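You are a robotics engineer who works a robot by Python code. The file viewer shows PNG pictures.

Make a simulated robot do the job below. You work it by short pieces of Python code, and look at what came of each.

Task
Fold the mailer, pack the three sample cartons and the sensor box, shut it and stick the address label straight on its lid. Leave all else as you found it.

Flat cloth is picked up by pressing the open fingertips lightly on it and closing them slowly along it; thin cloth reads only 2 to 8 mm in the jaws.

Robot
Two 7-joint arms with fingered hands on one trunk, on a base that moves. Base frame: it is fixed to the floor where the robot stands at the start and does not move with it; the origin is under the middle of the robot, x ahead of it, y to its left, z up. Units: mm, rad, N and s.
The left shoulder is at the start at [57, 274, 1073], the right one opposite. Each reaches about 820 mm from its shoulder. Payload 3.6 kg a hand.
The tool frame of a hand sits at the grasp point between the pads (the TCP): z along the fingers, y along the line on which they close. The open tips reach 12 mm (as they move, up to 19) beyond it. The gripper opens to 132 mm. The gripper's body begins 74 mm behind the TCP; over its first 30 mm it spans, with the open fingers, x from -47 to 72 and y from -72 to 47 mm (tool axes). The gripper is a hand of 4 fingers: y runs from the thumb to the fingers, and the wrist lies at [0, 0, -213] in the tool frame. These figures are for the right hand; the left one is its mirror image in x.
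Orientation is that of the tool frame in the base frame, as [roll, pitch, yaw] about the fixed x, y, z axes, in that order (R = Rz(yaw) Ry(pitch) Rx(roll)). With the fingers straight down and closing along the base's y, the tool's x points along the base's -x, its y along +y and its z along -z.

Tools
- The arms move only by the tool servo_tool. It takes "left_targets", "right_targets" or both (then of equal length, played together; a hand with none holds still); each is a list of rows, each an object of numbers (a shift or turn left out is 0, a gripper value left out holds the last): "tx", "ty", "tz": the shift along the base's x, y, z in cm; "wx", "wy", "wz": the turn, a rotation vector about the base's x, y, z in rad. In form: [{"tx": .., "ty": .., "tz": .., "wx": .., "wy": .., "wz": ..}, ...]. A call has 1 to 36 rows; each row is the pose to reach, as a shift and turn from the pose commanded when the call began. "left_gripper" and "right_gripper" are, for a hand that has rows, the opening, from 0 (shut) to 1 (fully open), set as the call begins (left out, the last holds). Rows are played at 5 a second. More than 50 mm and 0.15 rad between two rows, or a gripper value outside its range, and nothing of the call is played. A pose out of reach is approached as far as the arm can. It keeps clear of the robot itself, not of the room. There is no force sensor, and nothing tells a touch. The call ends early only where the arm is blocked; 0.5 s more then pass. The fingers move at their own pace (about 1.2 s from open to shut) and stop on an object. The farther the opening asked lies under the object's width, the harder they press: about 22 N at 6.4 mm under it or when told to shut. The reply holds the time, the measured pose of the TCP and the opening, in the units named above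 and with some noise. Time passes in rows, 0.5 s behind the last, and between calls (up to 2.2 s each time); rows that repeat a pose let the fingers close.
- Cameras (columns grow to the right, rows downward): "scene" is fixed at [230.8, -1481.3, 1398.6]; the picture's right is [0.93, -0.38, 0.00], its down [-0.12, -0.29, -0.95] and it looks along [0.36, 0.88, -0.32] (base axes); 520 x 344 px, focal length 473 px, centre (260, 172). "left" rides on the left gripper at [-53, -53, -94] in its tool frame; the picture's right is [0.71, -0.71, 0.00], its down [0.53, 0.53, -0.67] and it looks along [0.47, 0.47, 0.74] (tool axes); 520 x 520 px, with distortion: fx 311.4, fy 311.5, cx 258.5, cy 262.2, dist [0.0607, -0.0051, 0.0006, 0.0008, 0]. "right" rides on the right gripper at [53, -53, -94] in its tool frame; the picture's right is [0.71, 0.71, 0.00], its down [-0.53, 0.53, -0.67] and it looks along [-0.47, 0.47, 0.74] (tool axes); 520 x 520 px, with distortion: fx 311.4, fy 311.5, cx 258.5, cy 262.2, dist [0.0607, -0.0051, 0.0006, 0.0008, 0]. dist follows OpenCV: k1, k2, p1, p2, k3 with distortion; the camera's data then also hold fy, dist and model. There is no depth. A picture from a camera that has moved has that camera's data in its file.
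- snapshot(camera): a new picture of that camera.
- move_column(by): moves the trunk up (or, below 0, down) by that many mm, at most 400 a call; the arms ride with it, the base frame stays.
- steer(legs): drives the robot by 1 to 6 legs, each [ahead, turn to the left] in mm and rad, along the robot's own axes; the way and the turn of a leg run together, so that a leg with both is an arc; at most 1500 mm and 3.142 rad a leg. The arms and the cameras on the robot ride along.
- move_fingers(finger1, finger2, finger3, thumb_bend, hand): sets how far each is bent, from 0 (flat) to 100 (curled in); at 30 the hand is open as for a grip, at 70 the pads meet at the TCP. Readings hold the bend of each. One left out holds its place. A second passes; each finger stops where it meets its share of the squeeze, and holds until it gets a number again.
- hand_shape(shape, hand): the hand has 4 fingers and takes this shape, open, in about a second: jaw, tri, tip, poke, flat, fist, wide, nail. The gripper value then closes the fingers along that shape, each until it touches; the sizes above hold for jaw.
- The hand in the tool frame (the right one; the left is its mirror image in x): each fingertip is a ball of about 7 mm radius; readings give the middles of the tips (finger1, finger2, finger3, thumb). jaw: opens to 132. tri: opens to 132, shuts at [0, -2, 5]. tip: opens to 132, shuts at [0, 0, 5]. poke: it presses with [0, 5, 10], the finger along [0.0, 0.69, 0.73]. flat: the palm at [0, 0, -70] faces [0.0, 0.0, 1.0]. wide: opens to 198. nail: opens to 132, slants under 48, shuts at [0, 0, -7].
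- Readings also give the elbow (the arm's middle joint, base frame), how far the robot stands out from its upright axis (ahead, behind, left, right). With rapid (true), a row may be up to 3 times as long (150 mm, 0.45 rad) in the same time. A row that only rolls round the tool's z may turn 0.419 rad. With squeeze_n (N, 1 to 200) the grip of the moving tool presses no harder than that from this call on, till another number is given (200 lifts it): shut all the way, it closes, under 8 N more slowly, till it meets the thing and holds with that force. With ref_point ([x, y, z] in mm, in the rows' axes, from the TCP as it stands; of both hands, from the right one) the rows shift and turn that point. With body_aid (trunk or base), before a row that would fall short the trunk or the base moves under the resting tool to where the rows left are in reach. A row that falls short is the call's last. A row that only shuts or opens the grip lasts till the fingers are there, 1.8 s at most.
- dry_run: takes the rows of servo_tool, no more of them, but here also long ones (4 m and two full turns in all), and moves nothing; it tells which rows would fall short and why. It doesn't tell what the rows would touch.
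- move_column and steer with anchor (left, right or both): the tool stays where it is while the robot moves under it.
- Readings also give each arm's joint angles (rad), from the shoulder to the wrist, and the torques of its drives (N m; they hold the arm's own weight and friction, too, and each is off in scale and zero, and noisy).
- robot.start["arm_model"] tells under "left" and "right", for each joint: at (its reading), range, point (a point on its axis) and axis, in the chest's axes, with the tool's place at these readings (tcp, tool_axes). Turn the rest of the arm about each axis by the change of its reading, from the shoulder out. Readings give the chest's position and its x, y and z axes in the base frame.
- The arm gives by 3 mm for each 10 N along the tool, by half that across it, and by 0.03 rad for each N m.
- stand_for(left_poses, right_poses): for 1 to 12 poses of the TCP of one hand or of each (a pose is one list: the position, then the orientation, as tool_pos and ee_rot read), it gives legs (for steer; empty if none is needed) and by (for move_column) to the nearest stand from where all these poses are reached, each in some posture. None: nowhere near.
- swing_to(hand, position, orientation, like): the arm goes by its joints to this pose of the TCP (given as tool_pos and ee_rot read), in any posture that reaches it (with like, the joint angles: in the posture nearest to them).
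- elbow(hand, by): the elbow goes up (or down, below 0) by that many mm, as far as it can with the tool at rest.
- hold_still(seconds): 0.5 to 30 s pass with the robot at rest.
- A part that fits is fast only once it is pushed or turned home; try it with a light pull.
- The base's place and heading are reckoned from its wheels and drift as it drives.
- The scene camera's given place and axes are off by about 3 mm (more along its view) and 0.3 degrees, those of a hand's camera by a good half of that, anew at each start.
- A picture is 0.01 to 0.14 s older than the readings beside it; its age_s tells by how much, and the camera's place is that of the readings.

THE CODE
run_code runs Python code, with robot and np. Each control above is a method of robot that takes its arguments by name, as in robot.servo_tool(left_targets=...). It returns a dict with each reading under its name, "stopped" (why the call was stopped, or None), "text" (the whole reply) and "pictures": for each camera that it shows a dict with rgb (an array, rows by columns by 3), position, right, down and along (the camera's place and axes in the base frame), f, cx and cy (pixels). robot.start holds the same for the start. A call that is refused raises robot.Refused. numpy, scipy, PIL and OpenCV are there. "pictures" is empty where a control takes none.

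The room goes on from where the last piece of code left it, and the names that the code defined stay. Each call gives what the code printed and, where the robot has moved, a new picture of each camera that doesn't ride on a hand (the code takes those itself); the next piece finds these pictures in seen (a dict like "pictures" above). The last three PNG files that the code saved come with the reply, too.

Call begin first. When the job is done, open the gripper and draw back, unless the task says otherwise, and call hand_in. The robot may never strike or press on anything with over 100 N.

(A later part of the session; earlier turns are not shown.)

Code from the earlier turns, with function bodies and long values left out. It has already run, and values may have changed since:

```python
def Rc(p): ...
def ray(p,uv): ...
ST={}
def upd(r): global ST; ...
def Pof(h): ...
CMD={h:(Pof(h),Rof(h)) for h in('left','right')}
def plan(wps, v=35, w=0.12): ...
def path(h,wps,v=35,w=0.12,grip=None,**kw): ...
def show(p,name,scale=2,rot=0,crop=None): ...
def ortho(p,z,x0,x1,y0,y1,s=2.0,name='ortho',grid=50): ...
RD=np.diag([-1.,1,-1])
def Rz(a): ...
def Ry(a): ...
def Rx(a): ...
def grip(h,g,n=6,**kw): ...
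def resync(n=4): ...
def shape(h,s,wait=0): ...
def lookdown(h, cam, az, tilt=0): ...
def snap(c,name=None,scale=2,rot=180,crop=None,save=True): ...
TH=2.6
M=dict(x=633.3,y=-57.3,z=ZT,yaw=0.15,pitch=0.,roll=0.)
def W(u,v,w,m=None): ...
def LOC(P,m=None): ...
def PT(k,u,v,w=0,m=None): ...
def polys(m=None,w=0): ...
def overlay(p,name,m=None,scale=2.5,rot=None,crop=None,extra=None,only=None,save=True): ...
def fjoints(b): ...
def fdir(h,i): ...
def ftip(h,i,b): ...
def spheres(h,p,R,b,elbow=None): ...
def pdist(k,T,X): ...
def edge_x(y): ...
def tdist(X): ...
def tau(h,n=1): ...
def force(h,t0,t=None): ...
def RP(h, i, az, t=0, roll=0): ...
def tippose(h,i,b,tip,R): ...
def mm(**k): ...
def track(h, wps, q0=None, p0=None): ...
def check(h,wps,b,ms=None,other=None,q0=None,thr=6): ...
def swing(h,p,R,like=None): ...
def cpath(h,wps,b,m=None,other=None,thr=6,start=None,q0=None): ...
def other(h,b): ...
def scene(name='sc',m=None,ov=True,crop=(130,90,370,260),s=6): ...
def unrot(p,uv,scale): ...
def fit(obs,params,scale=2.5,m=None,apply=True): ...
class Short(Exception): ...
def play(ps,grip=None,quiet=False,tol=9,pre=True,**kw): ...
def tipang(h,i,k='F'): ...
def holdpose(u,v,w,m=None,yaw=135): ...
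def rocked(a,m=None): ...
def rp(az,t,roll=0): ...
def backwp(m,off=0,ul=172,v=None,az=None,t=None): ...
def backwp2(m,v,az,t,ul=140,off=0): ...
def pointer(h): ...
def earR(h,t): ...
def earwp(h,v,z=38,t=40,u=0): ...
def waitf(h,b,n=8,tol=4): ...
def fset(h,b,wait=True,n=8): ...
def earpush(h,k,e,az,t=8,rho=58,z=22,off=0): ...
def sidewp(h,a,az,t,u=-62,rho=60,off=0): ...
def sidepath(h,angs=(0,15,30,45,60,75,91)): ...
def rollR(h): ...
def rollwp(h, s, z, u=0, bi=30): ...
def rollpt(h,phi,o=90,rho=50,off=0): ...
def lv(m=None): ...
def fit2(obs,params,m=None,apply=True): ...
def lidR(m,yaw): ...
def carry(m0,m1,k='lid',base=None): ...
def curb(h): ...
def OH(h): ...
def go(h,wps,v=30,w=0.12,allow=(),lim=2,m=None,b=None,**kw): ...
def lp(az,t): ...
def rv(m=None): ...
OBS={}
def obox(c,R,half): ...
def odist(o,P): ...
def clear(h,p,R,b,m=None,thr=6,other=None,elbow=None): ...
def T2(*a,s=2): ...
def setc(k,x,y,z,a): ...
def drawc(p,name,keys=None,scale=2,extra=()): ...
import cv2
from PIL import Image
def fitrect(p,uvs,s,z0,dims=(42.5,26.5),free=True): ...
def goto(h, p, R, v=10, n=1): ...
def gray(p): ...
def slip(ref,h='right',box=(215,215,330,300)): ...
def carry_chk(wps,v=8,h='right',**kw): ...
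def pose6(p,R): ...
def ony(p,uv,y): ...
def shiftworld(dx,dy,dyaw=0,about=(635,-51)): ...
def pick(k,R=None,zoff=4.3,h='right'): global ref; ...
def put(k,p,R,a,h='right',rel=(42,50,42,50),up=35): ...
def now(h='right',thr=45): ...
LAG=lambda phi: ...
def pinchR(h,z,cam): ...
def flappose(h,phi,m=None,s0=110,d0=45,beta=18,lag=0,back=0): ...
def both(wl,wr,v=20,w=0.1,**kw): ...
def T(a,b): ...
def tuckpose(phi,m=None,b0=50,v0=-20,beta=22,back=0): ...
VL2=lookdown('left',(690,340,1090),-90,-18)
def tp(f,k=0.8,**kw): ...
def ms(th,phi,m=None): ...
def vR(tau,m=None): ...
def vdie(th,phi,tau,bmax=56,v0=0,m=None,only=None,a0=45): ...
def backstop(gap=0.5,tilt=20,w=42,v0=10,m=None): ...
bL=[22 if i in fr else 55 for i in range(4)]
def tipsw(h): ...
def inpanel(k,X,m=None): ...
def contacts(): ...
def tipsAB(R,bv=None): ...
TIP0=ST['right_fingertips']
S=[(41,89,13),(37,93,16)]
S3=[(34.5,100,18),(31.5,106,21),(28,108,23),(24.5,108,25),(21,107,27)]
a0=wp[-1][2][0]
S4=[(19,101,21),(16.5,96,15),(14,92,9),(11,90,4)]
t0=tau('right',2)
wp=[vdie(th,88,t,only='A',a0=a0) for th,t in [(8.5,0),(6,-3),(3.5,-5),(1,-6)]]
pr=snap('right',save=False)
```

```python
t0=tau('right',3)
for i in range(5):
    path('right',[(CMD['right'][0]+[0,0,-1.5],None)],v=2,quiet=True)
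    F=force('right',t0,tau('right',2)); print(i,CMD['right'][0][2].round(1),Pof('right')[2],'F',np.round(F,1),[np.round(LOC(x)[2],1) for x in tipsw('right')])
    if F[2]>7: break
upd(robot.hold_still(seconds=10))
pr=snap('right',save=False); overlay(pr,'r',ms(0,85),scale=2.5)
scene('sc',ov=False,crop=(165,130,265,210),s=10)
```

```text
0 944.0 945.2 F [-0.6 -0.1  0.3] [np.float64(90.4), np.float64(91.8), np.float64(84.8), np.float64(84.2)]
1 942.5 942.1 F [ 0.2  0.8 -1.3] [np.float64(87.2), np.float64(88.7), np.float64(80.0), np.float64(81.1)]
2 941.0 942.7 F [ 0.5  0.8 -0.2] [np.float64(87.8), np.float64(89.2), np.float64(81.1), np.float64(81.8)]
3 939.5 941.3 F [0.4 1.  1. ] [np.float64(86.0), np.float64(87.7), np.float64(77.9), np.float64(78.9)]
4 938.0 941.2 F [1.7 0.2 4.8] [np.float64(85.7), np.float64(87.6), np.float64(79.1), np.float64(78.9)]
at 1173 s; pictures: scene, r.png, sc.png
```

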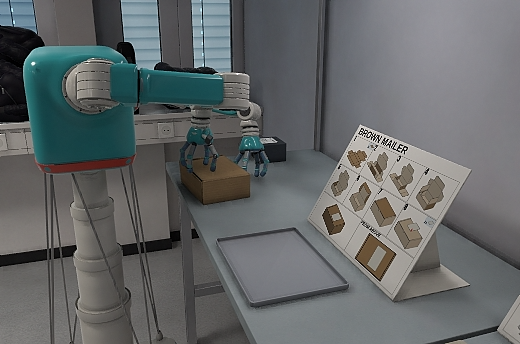

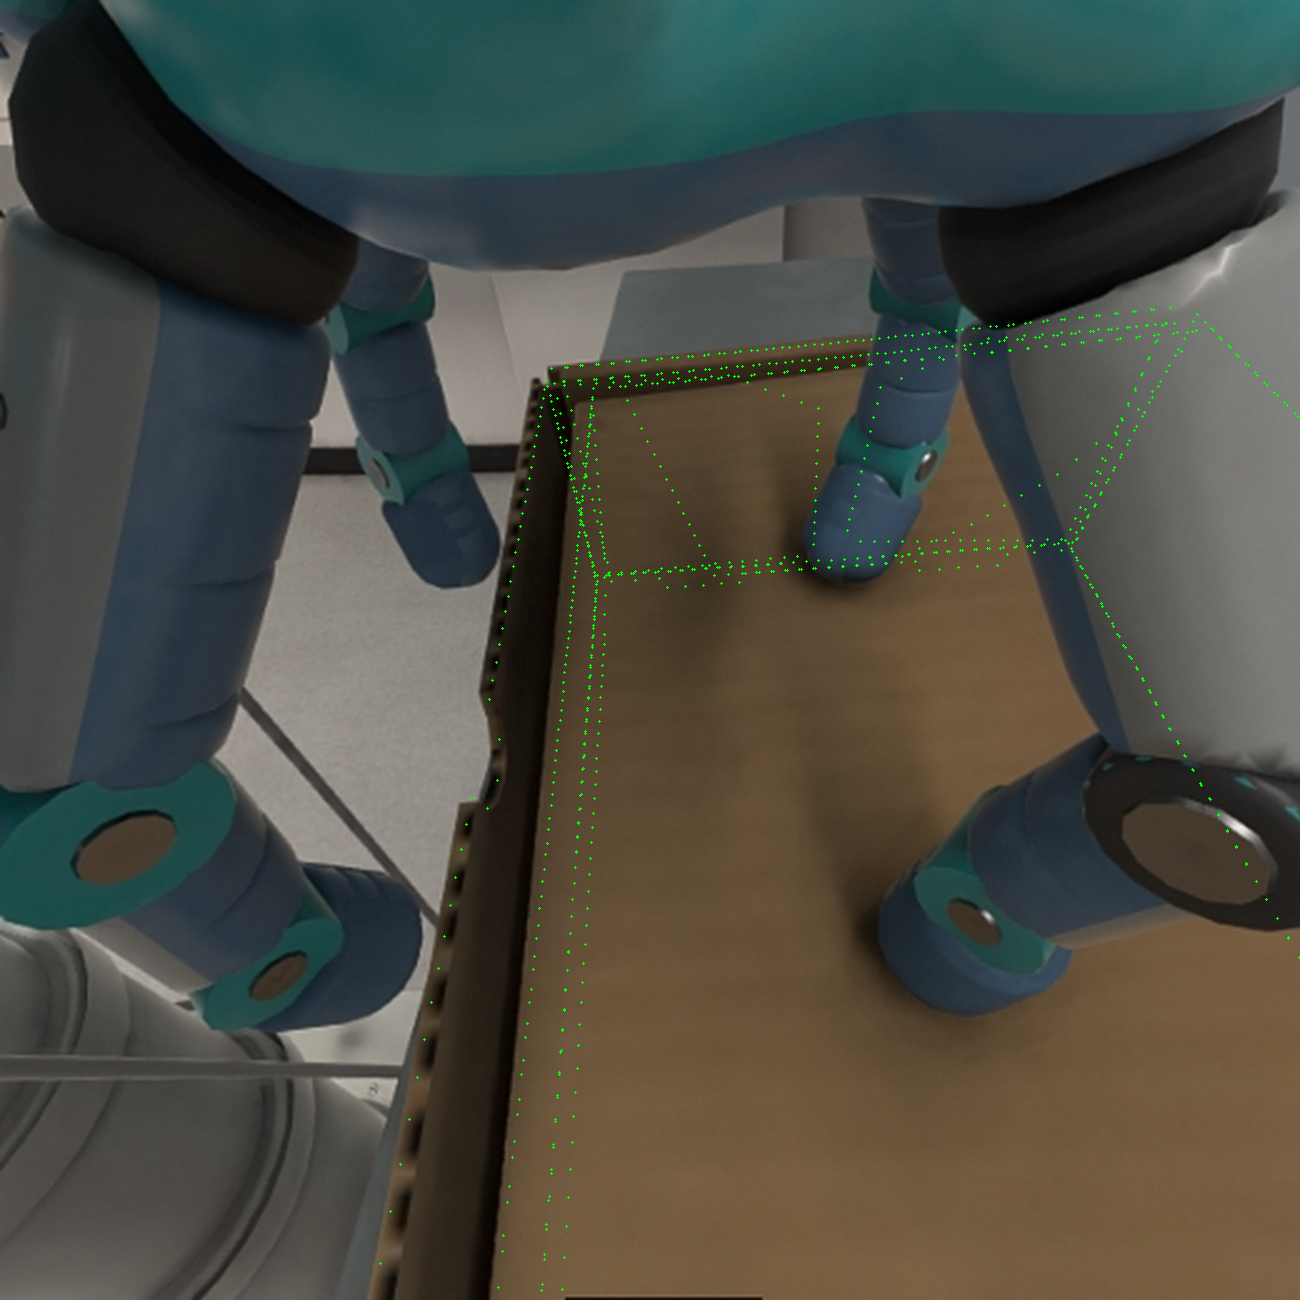

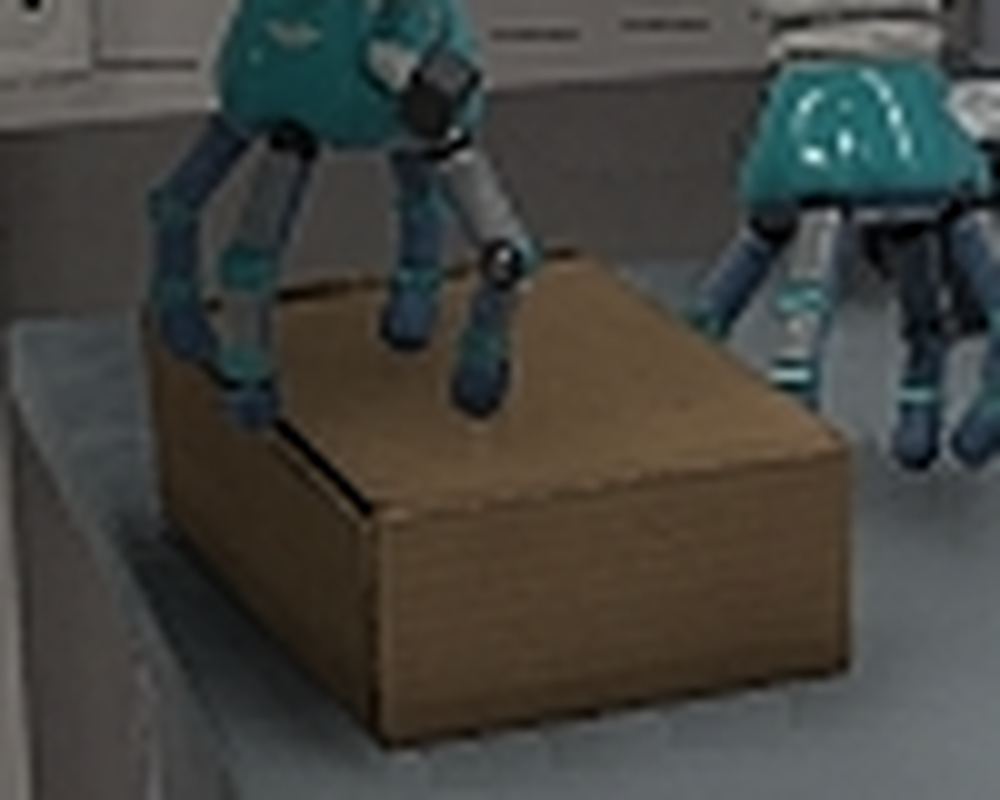

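```python
M.update(ms(-1,85))
pb,Rb_=CMD['left']
path('left',[(pb+[10,0,2],Rb_)],v=5,quiet=True)
go('left',[(pb+[15,0,25],Rb_),(pb+[15,90,90],Rb_),((780,180,1030),Rb_),VL2],v=25)
shape('left','wide',0.5)
pl0=snap('left',save=False); overlay(pl0,'l0',scale=2,crop=None)
path('right',[(CMD['right'][0]+[0,0,14],None)],v=2,quiet=True)
upd(robot.hold_still(seconds=3))
go('right',[(CMD['right'][0]+[0,0,60],None)],v=10)
upd(robot.hold_still(seconds=5))
pl=snap('left',save=False); overlay(pl,'l',scale=2)
scene('sc',ov=False,crop=(165,130,265,210),s=10)
```

```text
clear: {} ik err [0, 0, 0, 0]
left at [ 689.8  239.9 1025.1] err [1.4 0.1 0.1] rerr [-6.  2.  1.] w 71.7 [0.9, 1.3, -0.9, 1.9, 1.7, -1.4, -1.6]
clear: {} ik err [0]
right at [ 592.2  -60.7 1013.3] err [-0.8 -0.6  1.3] rerr [-0. -2.  1.] w 55.4 [1.6, 0.4, -1.4, 1.8, 1.7, -1.5, -0.7]
at 1190 s; pictures: scene, l0.png, l.png, sc.png
```

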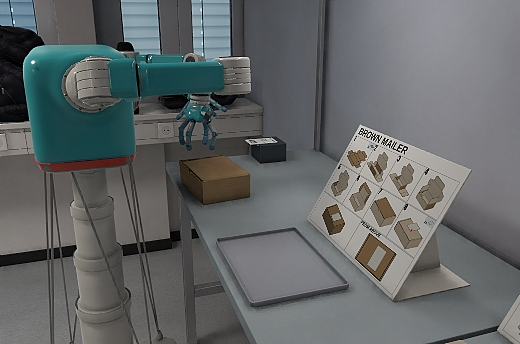

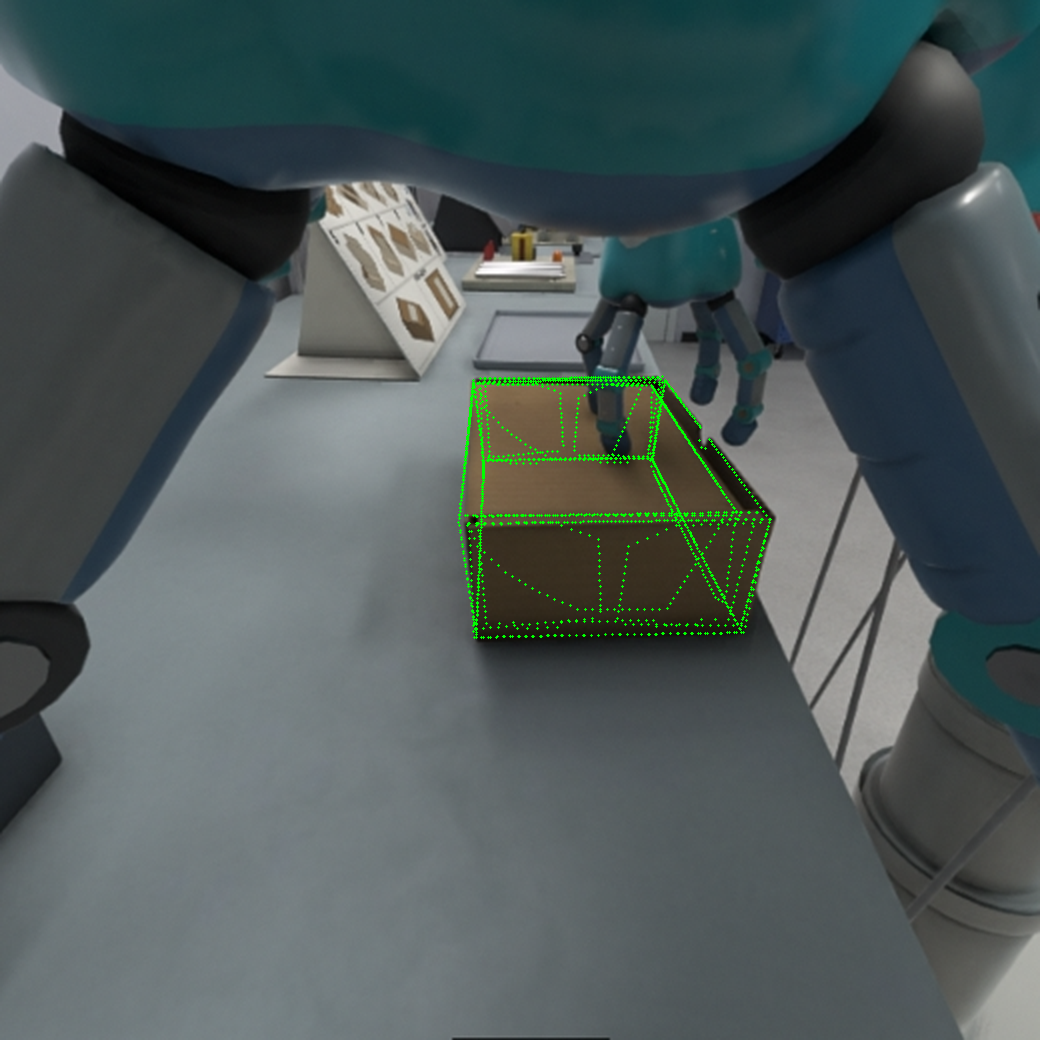

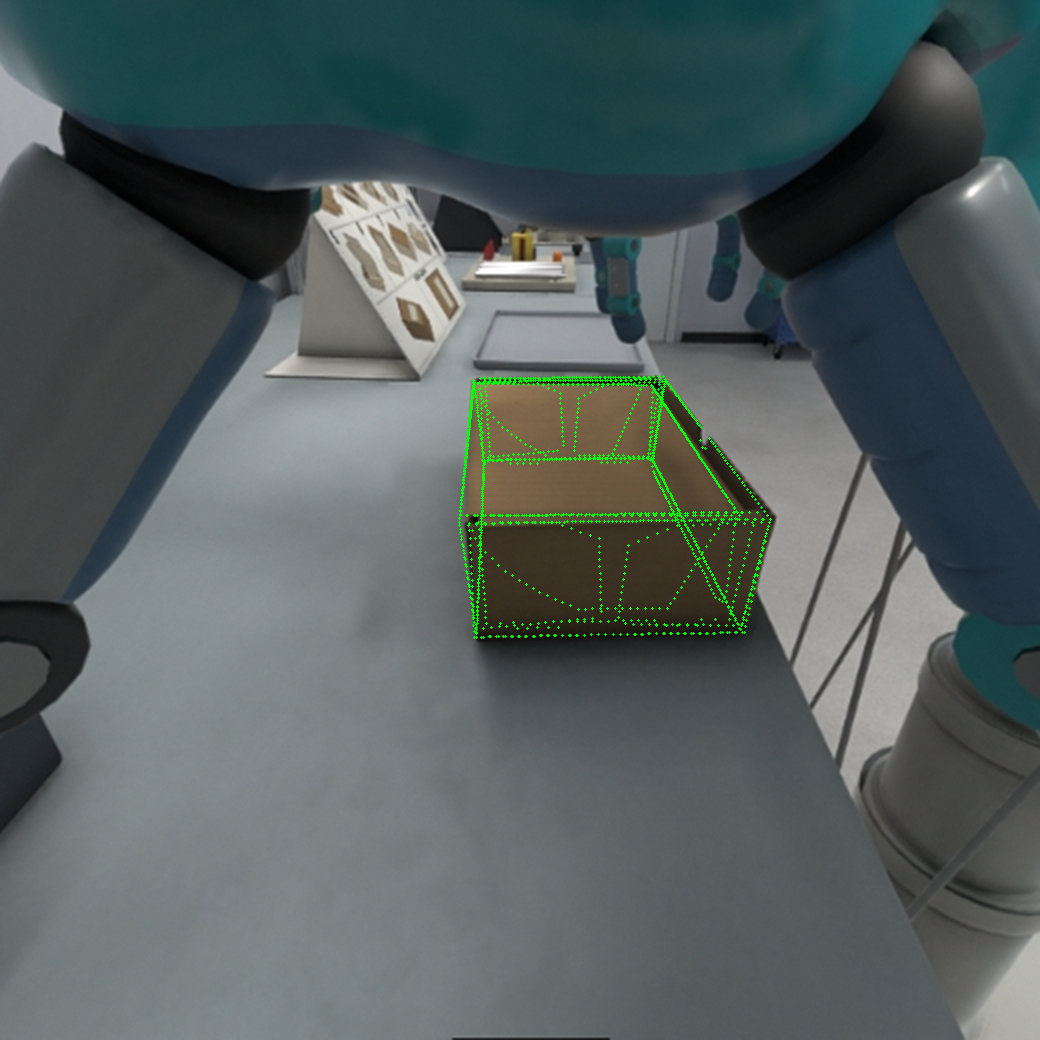

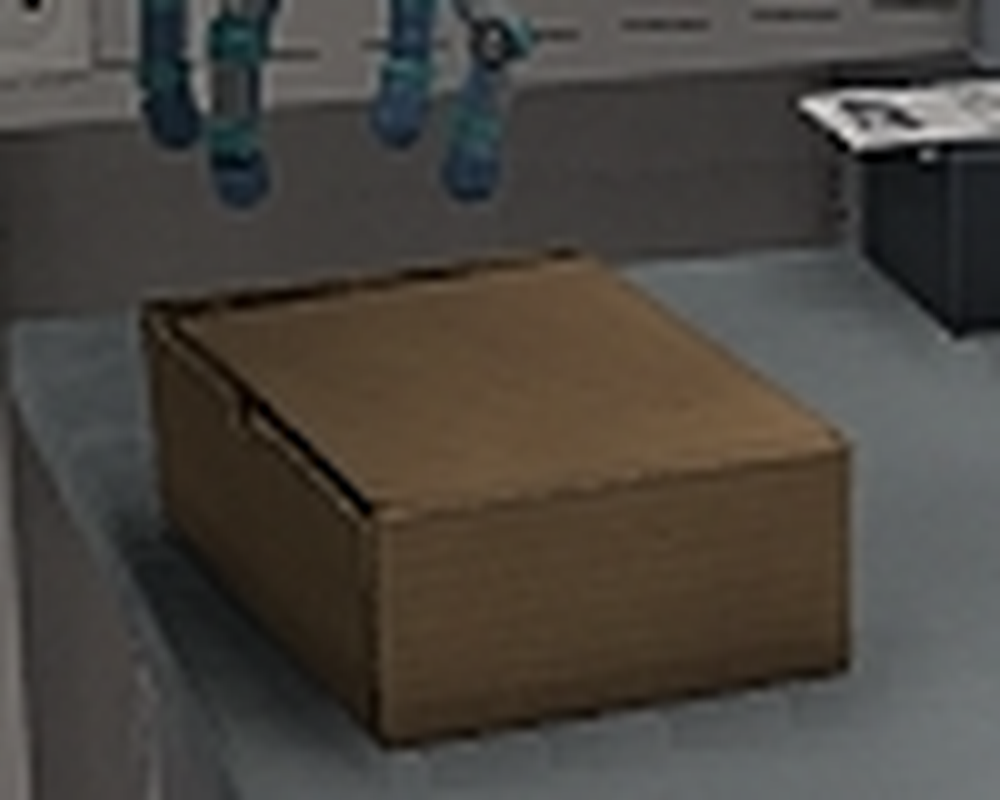

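```python
pp,RR=lookdown('right',(600,-590,1090),0,-22)
go('right',[((620,-300,1060),Rz(0)@RD),(pp,RR)],v=35)
shape('right','wide',0.5)
pr=snap('right','r',scale=2.5)
pp,RR=lookdown('left',(790,200,1130),0,5)
print(pp,track('left',[(pp,RR)])[0][:2])
go('left',[((760,220,1040),Rz(45)@CMD['left'][1]),(pp,RR)],v=30)
pA=snap('left','l',scale=2.5)
```

```text
clear: {} ik err [0, 0]
right at [ 704.5 -587.  1029.2] err [-1.4  0.7 -0.8] rerr [-4. -0. -4.] w 55.4 [1.0, 1.8, -1.3, 1.8, 1.6, -0.9, -0.4]
[ 856.8  198.4 1031. ] (array([ 1.5,  0.6, -1.3,  0.8,  1.6, -1.6, -0.3]), np.float64(0.45797270376843563))
clear: {} ik err [0, 0]
left at [ 856.5  198.7 1030.8] err [-0.3  0.3 -0.2] rerr [-5. -2.  1.] w 195.6 [1.4, 0.6, -1.1, 0.8, 1.4, -1.7, -0.3]
at 1199 s; pictures: scene, r.png, l.png
```

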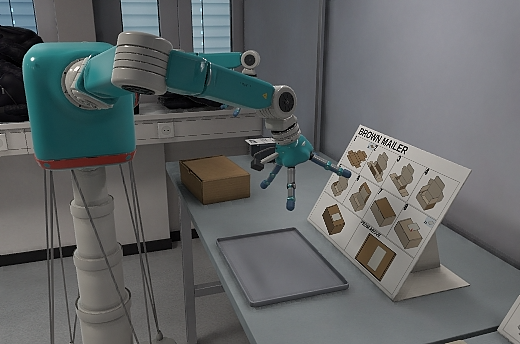

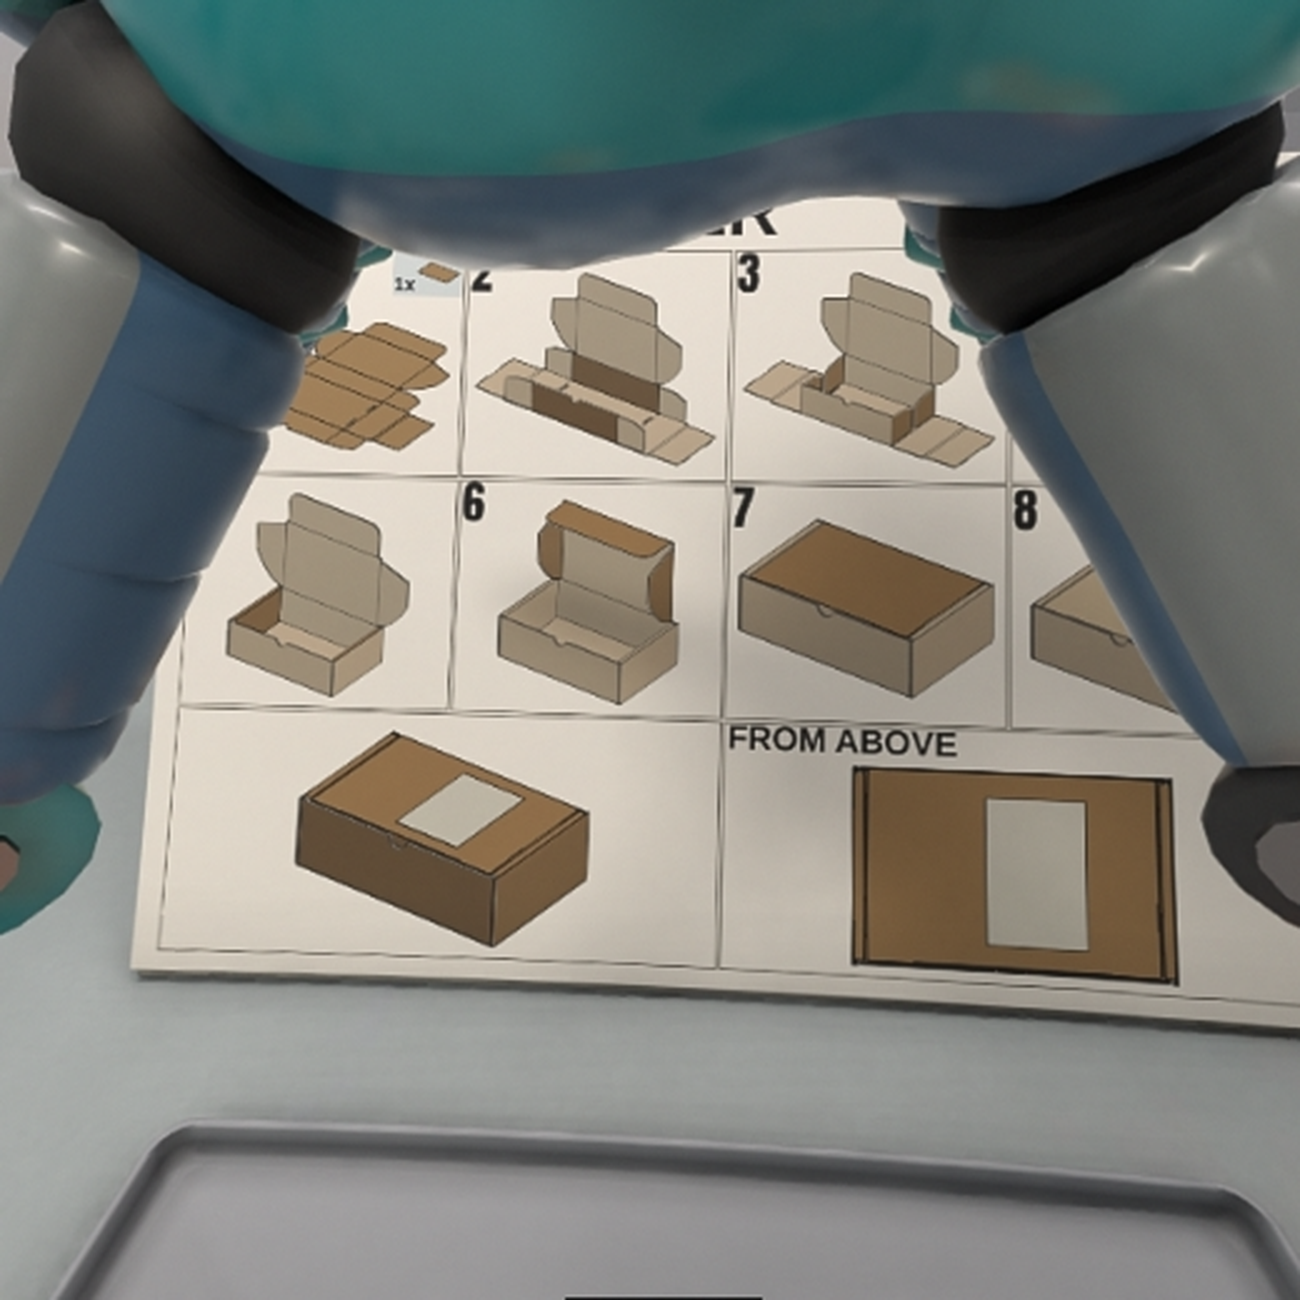

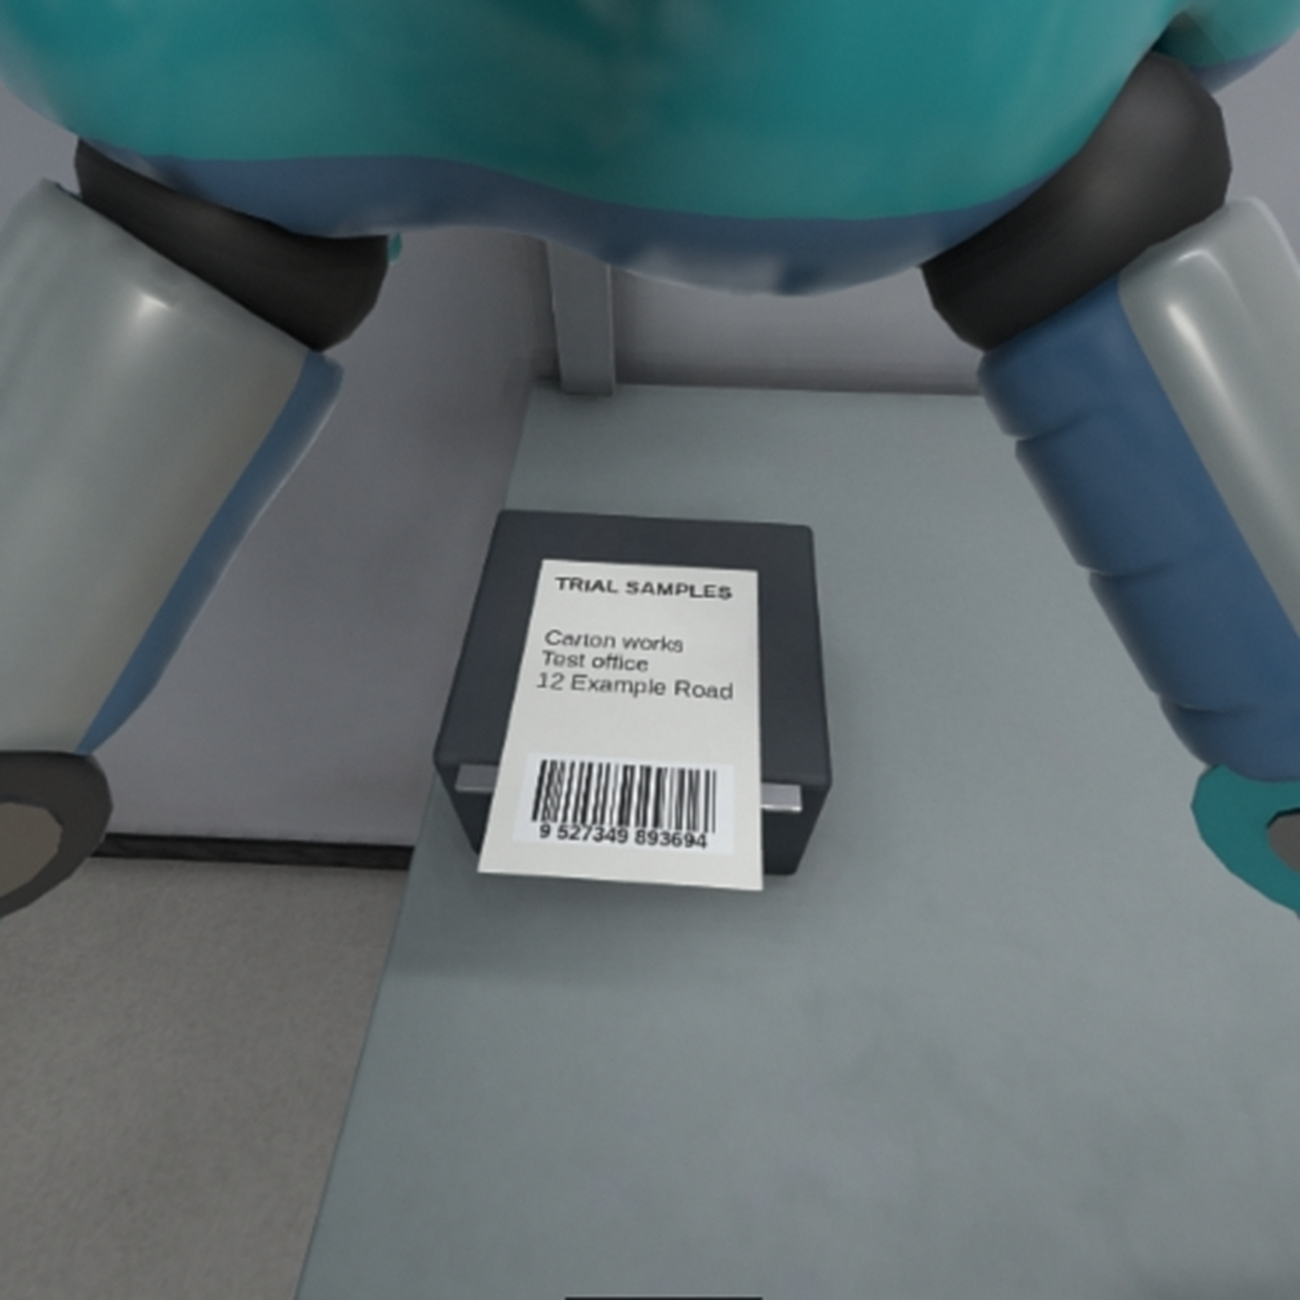

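```python
def und(p,uv,s):
    o,v=ray(p,unrot(p,uv,s)); c=v@Rc(p); return c[:2]/c[2]
src=np.float32([und(pr,q,2.5) for q in [(853,767),(1172,779),(1179,984),(852,964)]]); dst=np.float32([(78,121.8),(78,-121.8),(-78,-121.8),(-78,121.8)])
H=cv2.getPerspectiveTransform(src,dst)
lab=cv2.perspectiveTransform(np.float32([[und(pr,q,2.5) for q in [(987,798),(1086,801),(1088,951),(988,945)]]]),H)[0]; print(np.round(lab,1),lab.mean(0))
pp,RR=lookdown('right',(620,-740,1090),0,-22)
go('right',[(pp,RR)],v=35); pr2=snap('right','r',scale=2,crop=None)
shape('left','jaw',0.5); grip('left',1.0)
for az,t in [(-60,-25),(-45,-30),(-90,-20)]:
    pp,RR=lookdown('left',(760,330,1040),az,t); print(np.round(pp),track('left',[(pp,RR)])[0][:2],clear('left',pp,RR,[30]*4,thr=25))
pp,RR=lookdown('left',(740,340,1030),-45,-22)
go('left',[((800,260,1030),CMD['left'][1]),(pp,RR)],v=30)
pB=snap('left','l',scale=2.5)
```

```text
[[ 57.1  16.9]
 [ 57.9 -58.1]
 [-57.7 -56.9]
 [-57.7  17.4]] [ -0.1 -20.2]
clear: {} ik err [0]
right at [ 723.9 -736.2 1030.2] err [-2.   1.5  0.2] rerr [-2.  1.  1.] w 196.6 [1.0, 1.6, -1.2, 1.2, 2.0, -1.0, -1.1]
[812. 236. 988.] (array([ 1. ,  1.1, -1. ,  1.5,  1.6, -1.1, -1.3]), np.float64(0.031278985559699685)) []
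[838. 250. 997.] (array([ 1. ,  1.1, -1. ,  1.5,  1.5, -1. , -1. ]), np.float64(0.0370632441685926)) []
[758. 228. 979.] (array([ 1. ,  1.1, -1.1,  1.5,  1.7, -1.3, -1.8]), np.float64(0.4954160640765595)) []
clear: {} ik err [0, 0]
left at [814.1 266.3 971.7] err [ 1.3  1.3 -0.5] rerr [-0.  1.  1.] w 131.9 [0.9, 1.1, -0.9, 1.5, 1.4, -1.2, -1.0]
at 1206 s; pictures: scene, r.png, l.png
```

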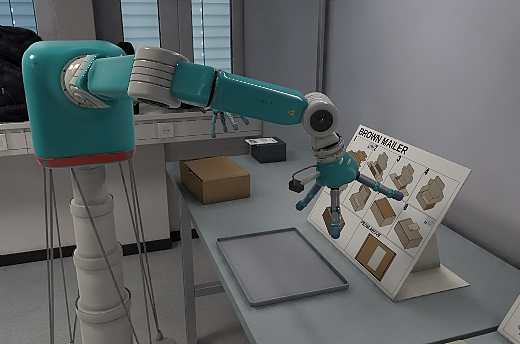

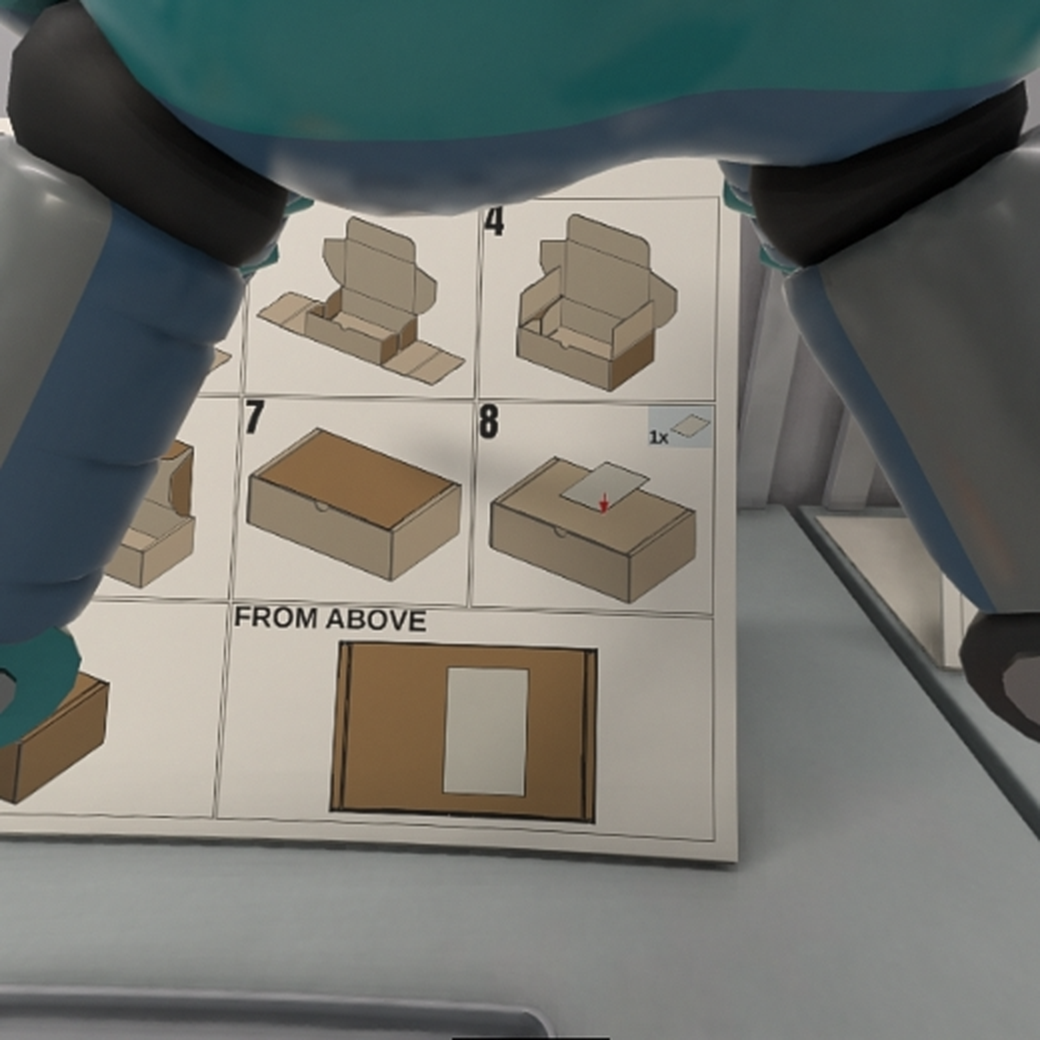

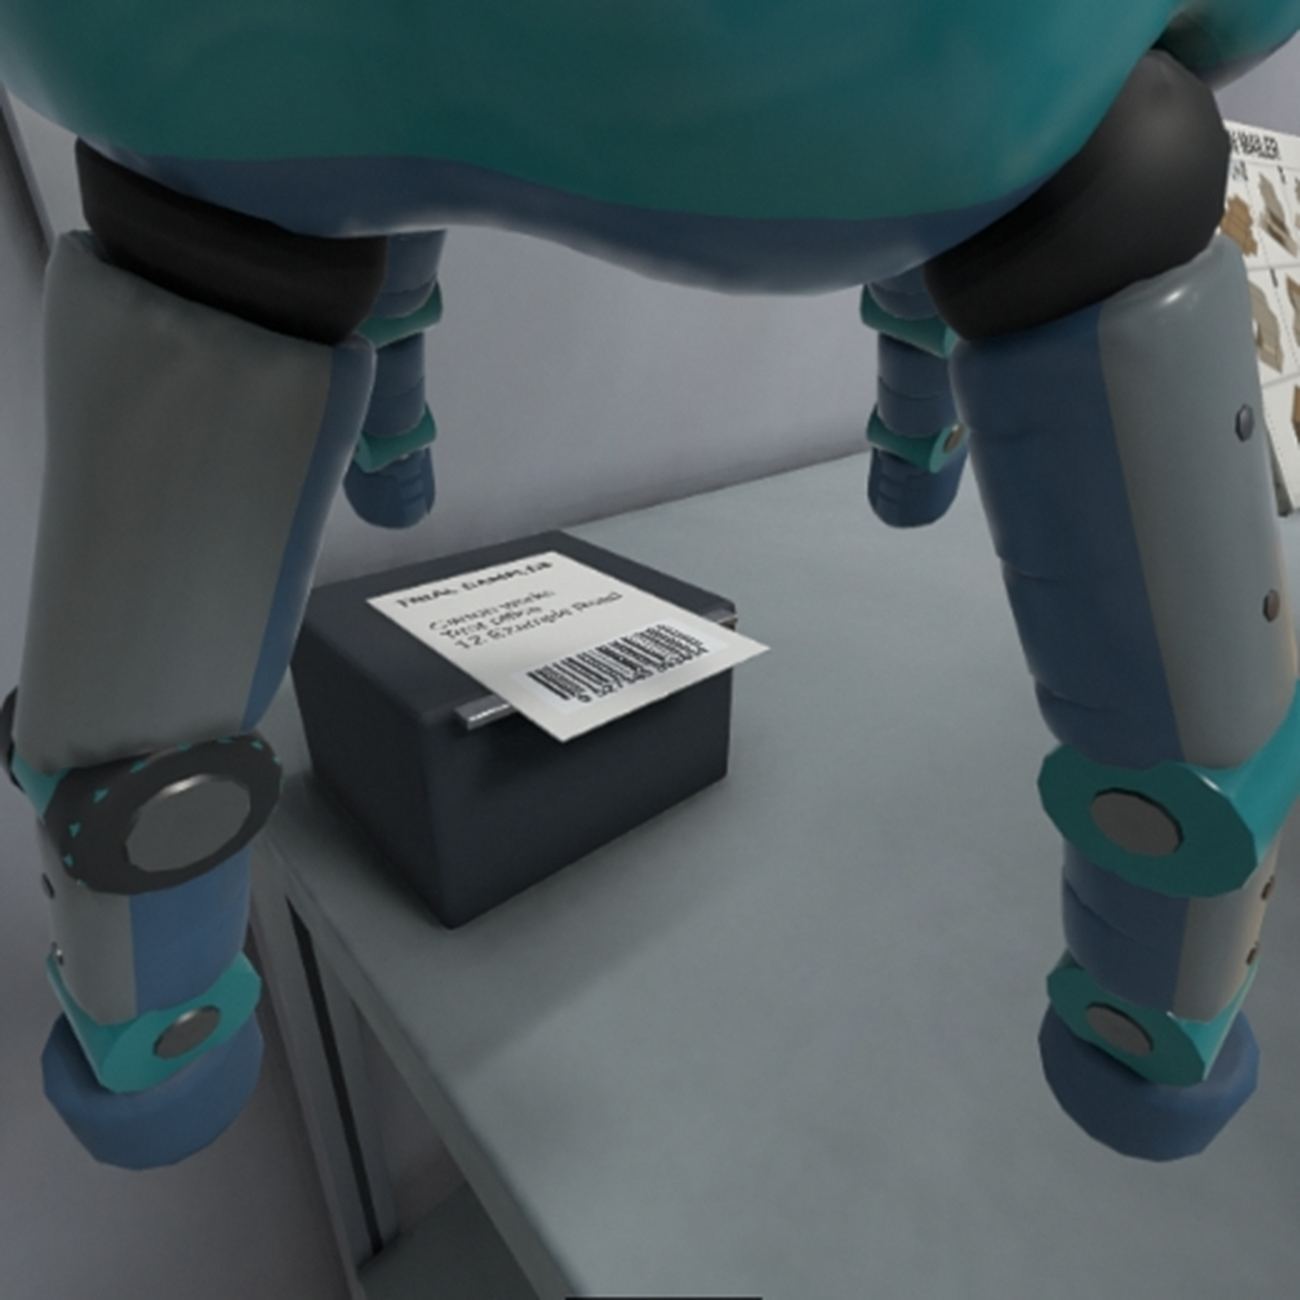

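```python
go('right',[((600,-600,1060),CMD['right'][1]),((600,-380,1050),Rz(20)@RD)],v=35)
def TT(a,b): return T2((pA,a),(pB,b),s=2.5)
LP={}
for n,a,b in [('FL',(478,872),(562,742)),('FR',(763,890),(770,648)),('BL',(543,560),(366,599)),('BR',(757,571),(554,551)),('bar front L top',(456,785),(467,719)),('bar back L top',(459,765),(456,707)),('bar front R',(802,804),(737,619)),('disp top FL',(435,757),(420,716)),('disp top FR',(831,778),(735,602)),('disp top BR',(811,527),(556,531)),('disp bot FR',(795,874),(727,775))]:
    LP[n],e=TT(a,b); print(n,LP[n],e)
print(np.linalg.norm(LP['FL']-LP['FR']),np.linalg.norm(LP['FL']-LP['BL']),np.linalg.norm(LP['FR']-LP['BR']))
d=LP['BL']+LP['BR']-LP['FL']-LP['FR']; print(np.degrees(np.arctan2(d[1],d[0])))
show(pB,'lz',6,180,(150,195,330,315)) if False else None
im=Image.fromarray(pB['rgb'][::-1,::-1]).crop((130,200,330,330)).resize((1400,910),Image.BICUBIC); im.save('lz.png')
```

```text
clear: {} ik err [0, 0]
right at [ 597.7 -380.  1050. ] err [-2.3  0.   0. ] rerr [-3.  1.  5.] w 196.6 [1.1, 1.5, -1.1, 2.3, 1.6, -1.5, -0.9]
FL [866.8 242.  924.4] [0.1 0.1]
FR [861.5 165.9 925.1] [0.2 0.2]
BL [980.3 234.4 925.7] [0.3 0.3]
BR [974.8 158.3 925.6] [0.1 0.1]
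bar front L top [892.7 252.  924. ] [0.1 0.1]
bar back L top [898.4 251.7 925.2] [0.1 0.1]
bar front R [886.6 151.7 922.4] [1. 1.]
disp top FL [902.  259.8 924.2] [0.3 0.3]
disp top FR [894.8 142.6 923.2] [0.7 0.7]
disp top BR [1000.6  136.   922.5] [0.5 0.5]
disp bot FR [894.  142.6 850. ] [0.4 0.4]
76.287548132051 113.76159281585328 113.55571319841195
-3.834195088471982
at 1210 s; pictures: scene, lz.png
```

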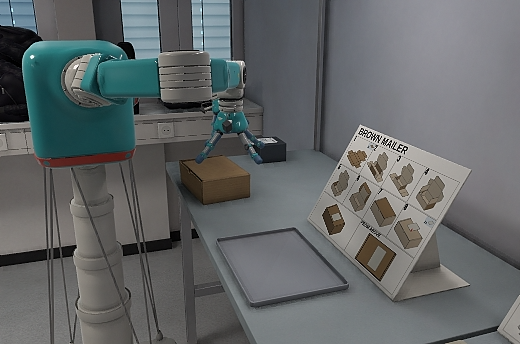

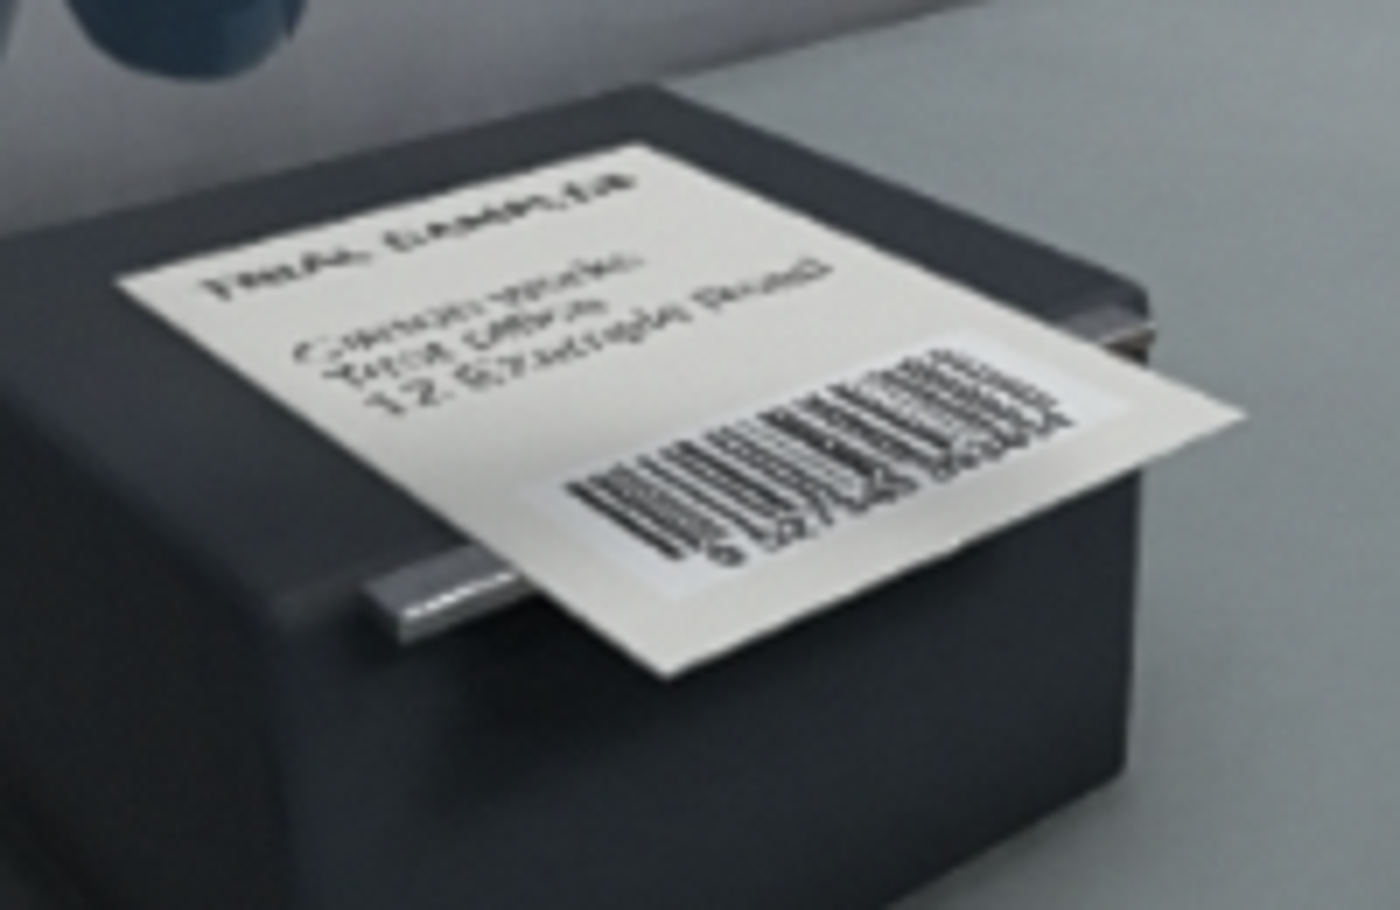

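```python
go('left',[((790,250,1080),CMD['left'][1])],v=30)
go('right',[((640,-380,1110),CMD['right'][1])],v=30)
r=upd(robot.steer(legs=[[-110,0]])); print(r['stopped'],ST['robot x, y, heading'])
r=upd(robot.move_column(by=-60)); resync(); print(ST['chest position'])
OBS['disp']=obox([950.5,197.5,887],Rz(-3.6),[54,60,37.5]); OBS['bar']=obox([893,202,922.5],Rz(-3.6),[4,51,2])
for k in [k for k in OBS if k.startswith('c_')]: OBS.pop(k)
def labR(yaw,pitch=0,roll=0,cam=(0,0,1)):
    A=Rz(yaw)@Ry(pitch)@Rx(roll)
    return pinchR('left',A[:,0],A@np.array(cam,float))
LF=(LP['FL']+LP['FR'])/2; ly=-3.8; ex=Rz(ly)[:,0]
for cam in [(0,0,1),(0,1,0),(0,-1,0)]:
    wps=[((720,230,1000),labR(ly,45,0,cam)),(LF-ex*60+[0,0,20],labR(ly,15,0,cam)),(LF-ex*30,labR(ly,0,0,cam)),(LF+ex*8,labR(ly,0,0,cam)),(LF+[-30,0,70],labR(ly,0,0,cam)),((680,100,1010),labR(0,0,0,cam)),(W(-45,-20,150),labR(2,0,0,cam)),(W(-45,-20,100),labR(2,15,0,cam)),(W(-45,-20,92),labR(2,35,0,cam))]
    print(cam); check('left',wps,[70]*4,thr=15)
```

```text
clear: {} ik err [0]
left at [ 790.2  251.2 1081.6] err [0.2 1.2 1.6] rerr [2. 2. 2.] w 131.9 [1.0, 1.2, -0.8, 1.7, 1.5, -1.4, -0.9]
clear: {} ik err [0]
right at [ 638.5 -380.9 1109.6] err [-1.5 -0.9 -0.4] rerr [0. 0. 4.] w 196.6 [1.2, 1.4, -1.0, 2.1, 1.8, -1.6, -0.9]
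None [144.2, -49.8, -0.004]
left shift [-112.8    1.1  -58.9] sd [0.1 0.  0. ]
right shift [-115.4   -0.9  -60.6] sd [0. 0. 0.]
[150.1, -53.0, 1187.2]
(0, 0, 1)
0 [ 720  230 1000] e0 [1.3, 1.2, -1.4, 2.0, 0.8, -1.0, -2.6] []
1 [804.3 207.9 944.8] e0 [1.1, 0.9, -1.4, 1.6, -0.3, -0.8, -2.0] []
2 [834.2 205.9 924.8] e0 [0.9, 0.8, -1.4, 1.3, -0.8, -0.8, -1.7] []
3 [872.1 203.4 924.8] e0 [1.0, 0.7, -1.4, 1.1, -0.8, -0.7, -1.6] ['disp/f1.3 12', 'bar/f1.3 5']
4 [834.1 203.9 994.8] e0 [1.0, 0.9, -1.3, 1.5, -0.6, -0.9, -1.9] []
5 [ 680  100 1010] e0 [1.0, 0.8, -1.4, 2.1, -0.5, -1.5, -2.2] []
6 [ 597.3  -80.1 1002.7] e0 [0.9, 0.1, -1.4, 1.8, -0.7, -1.8, -2.4] []
7 [597.3 -80.1 952.7] e0 [0.8, 0.1, -1.3, 1.8, -0.5, -1.8, -2.5] ['F/f2.0 5', 'lid/f1.1 7', 'tuck/f1.1 8']
8 [597.3 -80.1 944.7] e0 [0.9, 0.1, -1.1, 1.8, -0.2, -1.8, -2.6] ['F/f2.1 8', 'lid/f1.1 4', 'tuck/f1.1 7']
(0, 1, 0)
0 [ 720  230 1000] e0 [1.0, 1.1, -0.9, 2.0, 0.8, -1.2, -1.3] []
1 [804.3 207.9 944.8] e0 [0.7, 0.8, -0.9, 1.6, -0.2, -0.8, -1.0] []
2 [834.2 205.9 924.8] e0 [0.6, 0.5, -0.7, 1.3, -1.0, -0.5, -0.6] []
3 [872.1 203.4 924.8] e0 [0.7, 0.5, -0.7, 1.1, -1.1, -0.4, -0.4] ['disp/f0.3 12', 'bar/f0.3 5']
4 [834.1 203.9 994.8] e0 [0.7, 0.7, -0.7, 1.5, -0.6, -0.6, -0.8] []
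5 [ 680  100 1010] e0 [0.5, 0.5, -0.9, 2.0, -0.7, -1.2, -1.1] []
6 [ 597.3  -80.1 1002.7] e0 [0.5, -0.0, -1.1, 1.8, -1.1, -1.4, -1.2] []
7 [597.3 -80.1 952.7] e0 [0.4, -0.1, -1.0, 1.8, -0.9, -1.5, -1.3] ['F/f1.0 5', 'lid/f0.1 7', 'tuck/f0.1 8']
8 [597.3 -80.1 944.7] e0 [0.5, -0.2, -0.8, 1.8, -0.6, -1.7, -1.5] ['F/f1.1 8', 'lid/f0.1 4', 'tuck/f0.1 7']
(0, -1, 0)
0 [ 720  230 1000] e0 [0.7, 0.9, -0.5, 1.9, 0.6, -1.4, 1.6] []
1 [804.3 207.9 944.8] e0 [0.5, 0.6, -0.5, 1.6, -0.1, -0.7, 1.7] []
2 [834.2 205.9 924.8] e0 [0.5, 0.2, -0.2, 1.3, -0.8, -0.2, 1.9] []
3 [872.1 203.4 924.8] e0 [0.6, 0.1, -0.0, 1.1, -0.9, -0.1, 1.9] ['disp/f2.3 12', 'bar/f2.3 5']
4 [834.1 203.9 994.8] e0 [0.5, 0.4, -0.4, 1.5, -0.5, -0.5, 1.9] []
5 [ 680  100 1010] e0 [0.2, 0.2, -0.6, 2.0, -0.8, -0.9, 1.7] []
6 [ 597.3  -80.1 1002.7] e0 [0.3, -0.2, -0.9, 1.8, -1.2, -1.2, 1.8] []
7 [597.3 -80.1 952.7] e0 [0.3, -0.2, -0.9, 1.8, -1.0, -1.3, 1.7] ['F/f3.0 5', 'lid/f2.1 7', 'tuck/f2.1 8']
8 [597.3 -80.1 944.7] e0 [0.4, -0.3, -0.8, 1.8, -0.7, -1.6, 1.5] ['F/f3.1 8', 'lid/f2.1 4', 'tuck/f2.1 7']
at 1217 s; pictures: scene
```

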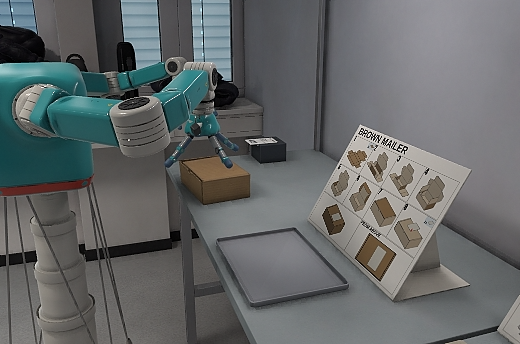

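```python
pp,RR=lookdown('left',(730,210,1110),0,-8)
go('left',[(pp,RR)],v=30)
pA=snap('left','l',scale=2.5)
pp,RR=lookdown('right',(640,-230,1160),90,10)
go('right',[((600,-260,1070),Rz(45)@RD),(pp,RR)],v=30)
pr=snap('right',save=False); overlay(pr,'r',scale=2.5)
ortho(pA,925,840,1020,120,280,s=6,name='o1',grid=20)
```

```text
clear: {} ik err [0]
left at [ 816.5  208.5 1028.4] err [-0.9  0.1 -0.2] rerr [-0.  8. -2.] w 131.9 [1.5, 0.5, -0.8, 0.5, 1.2, -1.6, -0.5]
clear: {} ik err [0, 0]
right at [ 637.2 -172.7 1050.3] err [-0.5 -0.7 -2.7] rerr [-2. -4.  1.] w 196.6 [1.6, 0.6, -1.2, 1.4, 1.5, -1.8, -1.2]
at 1221 s; pictures: scene, l.png, r.png, o1.png
```

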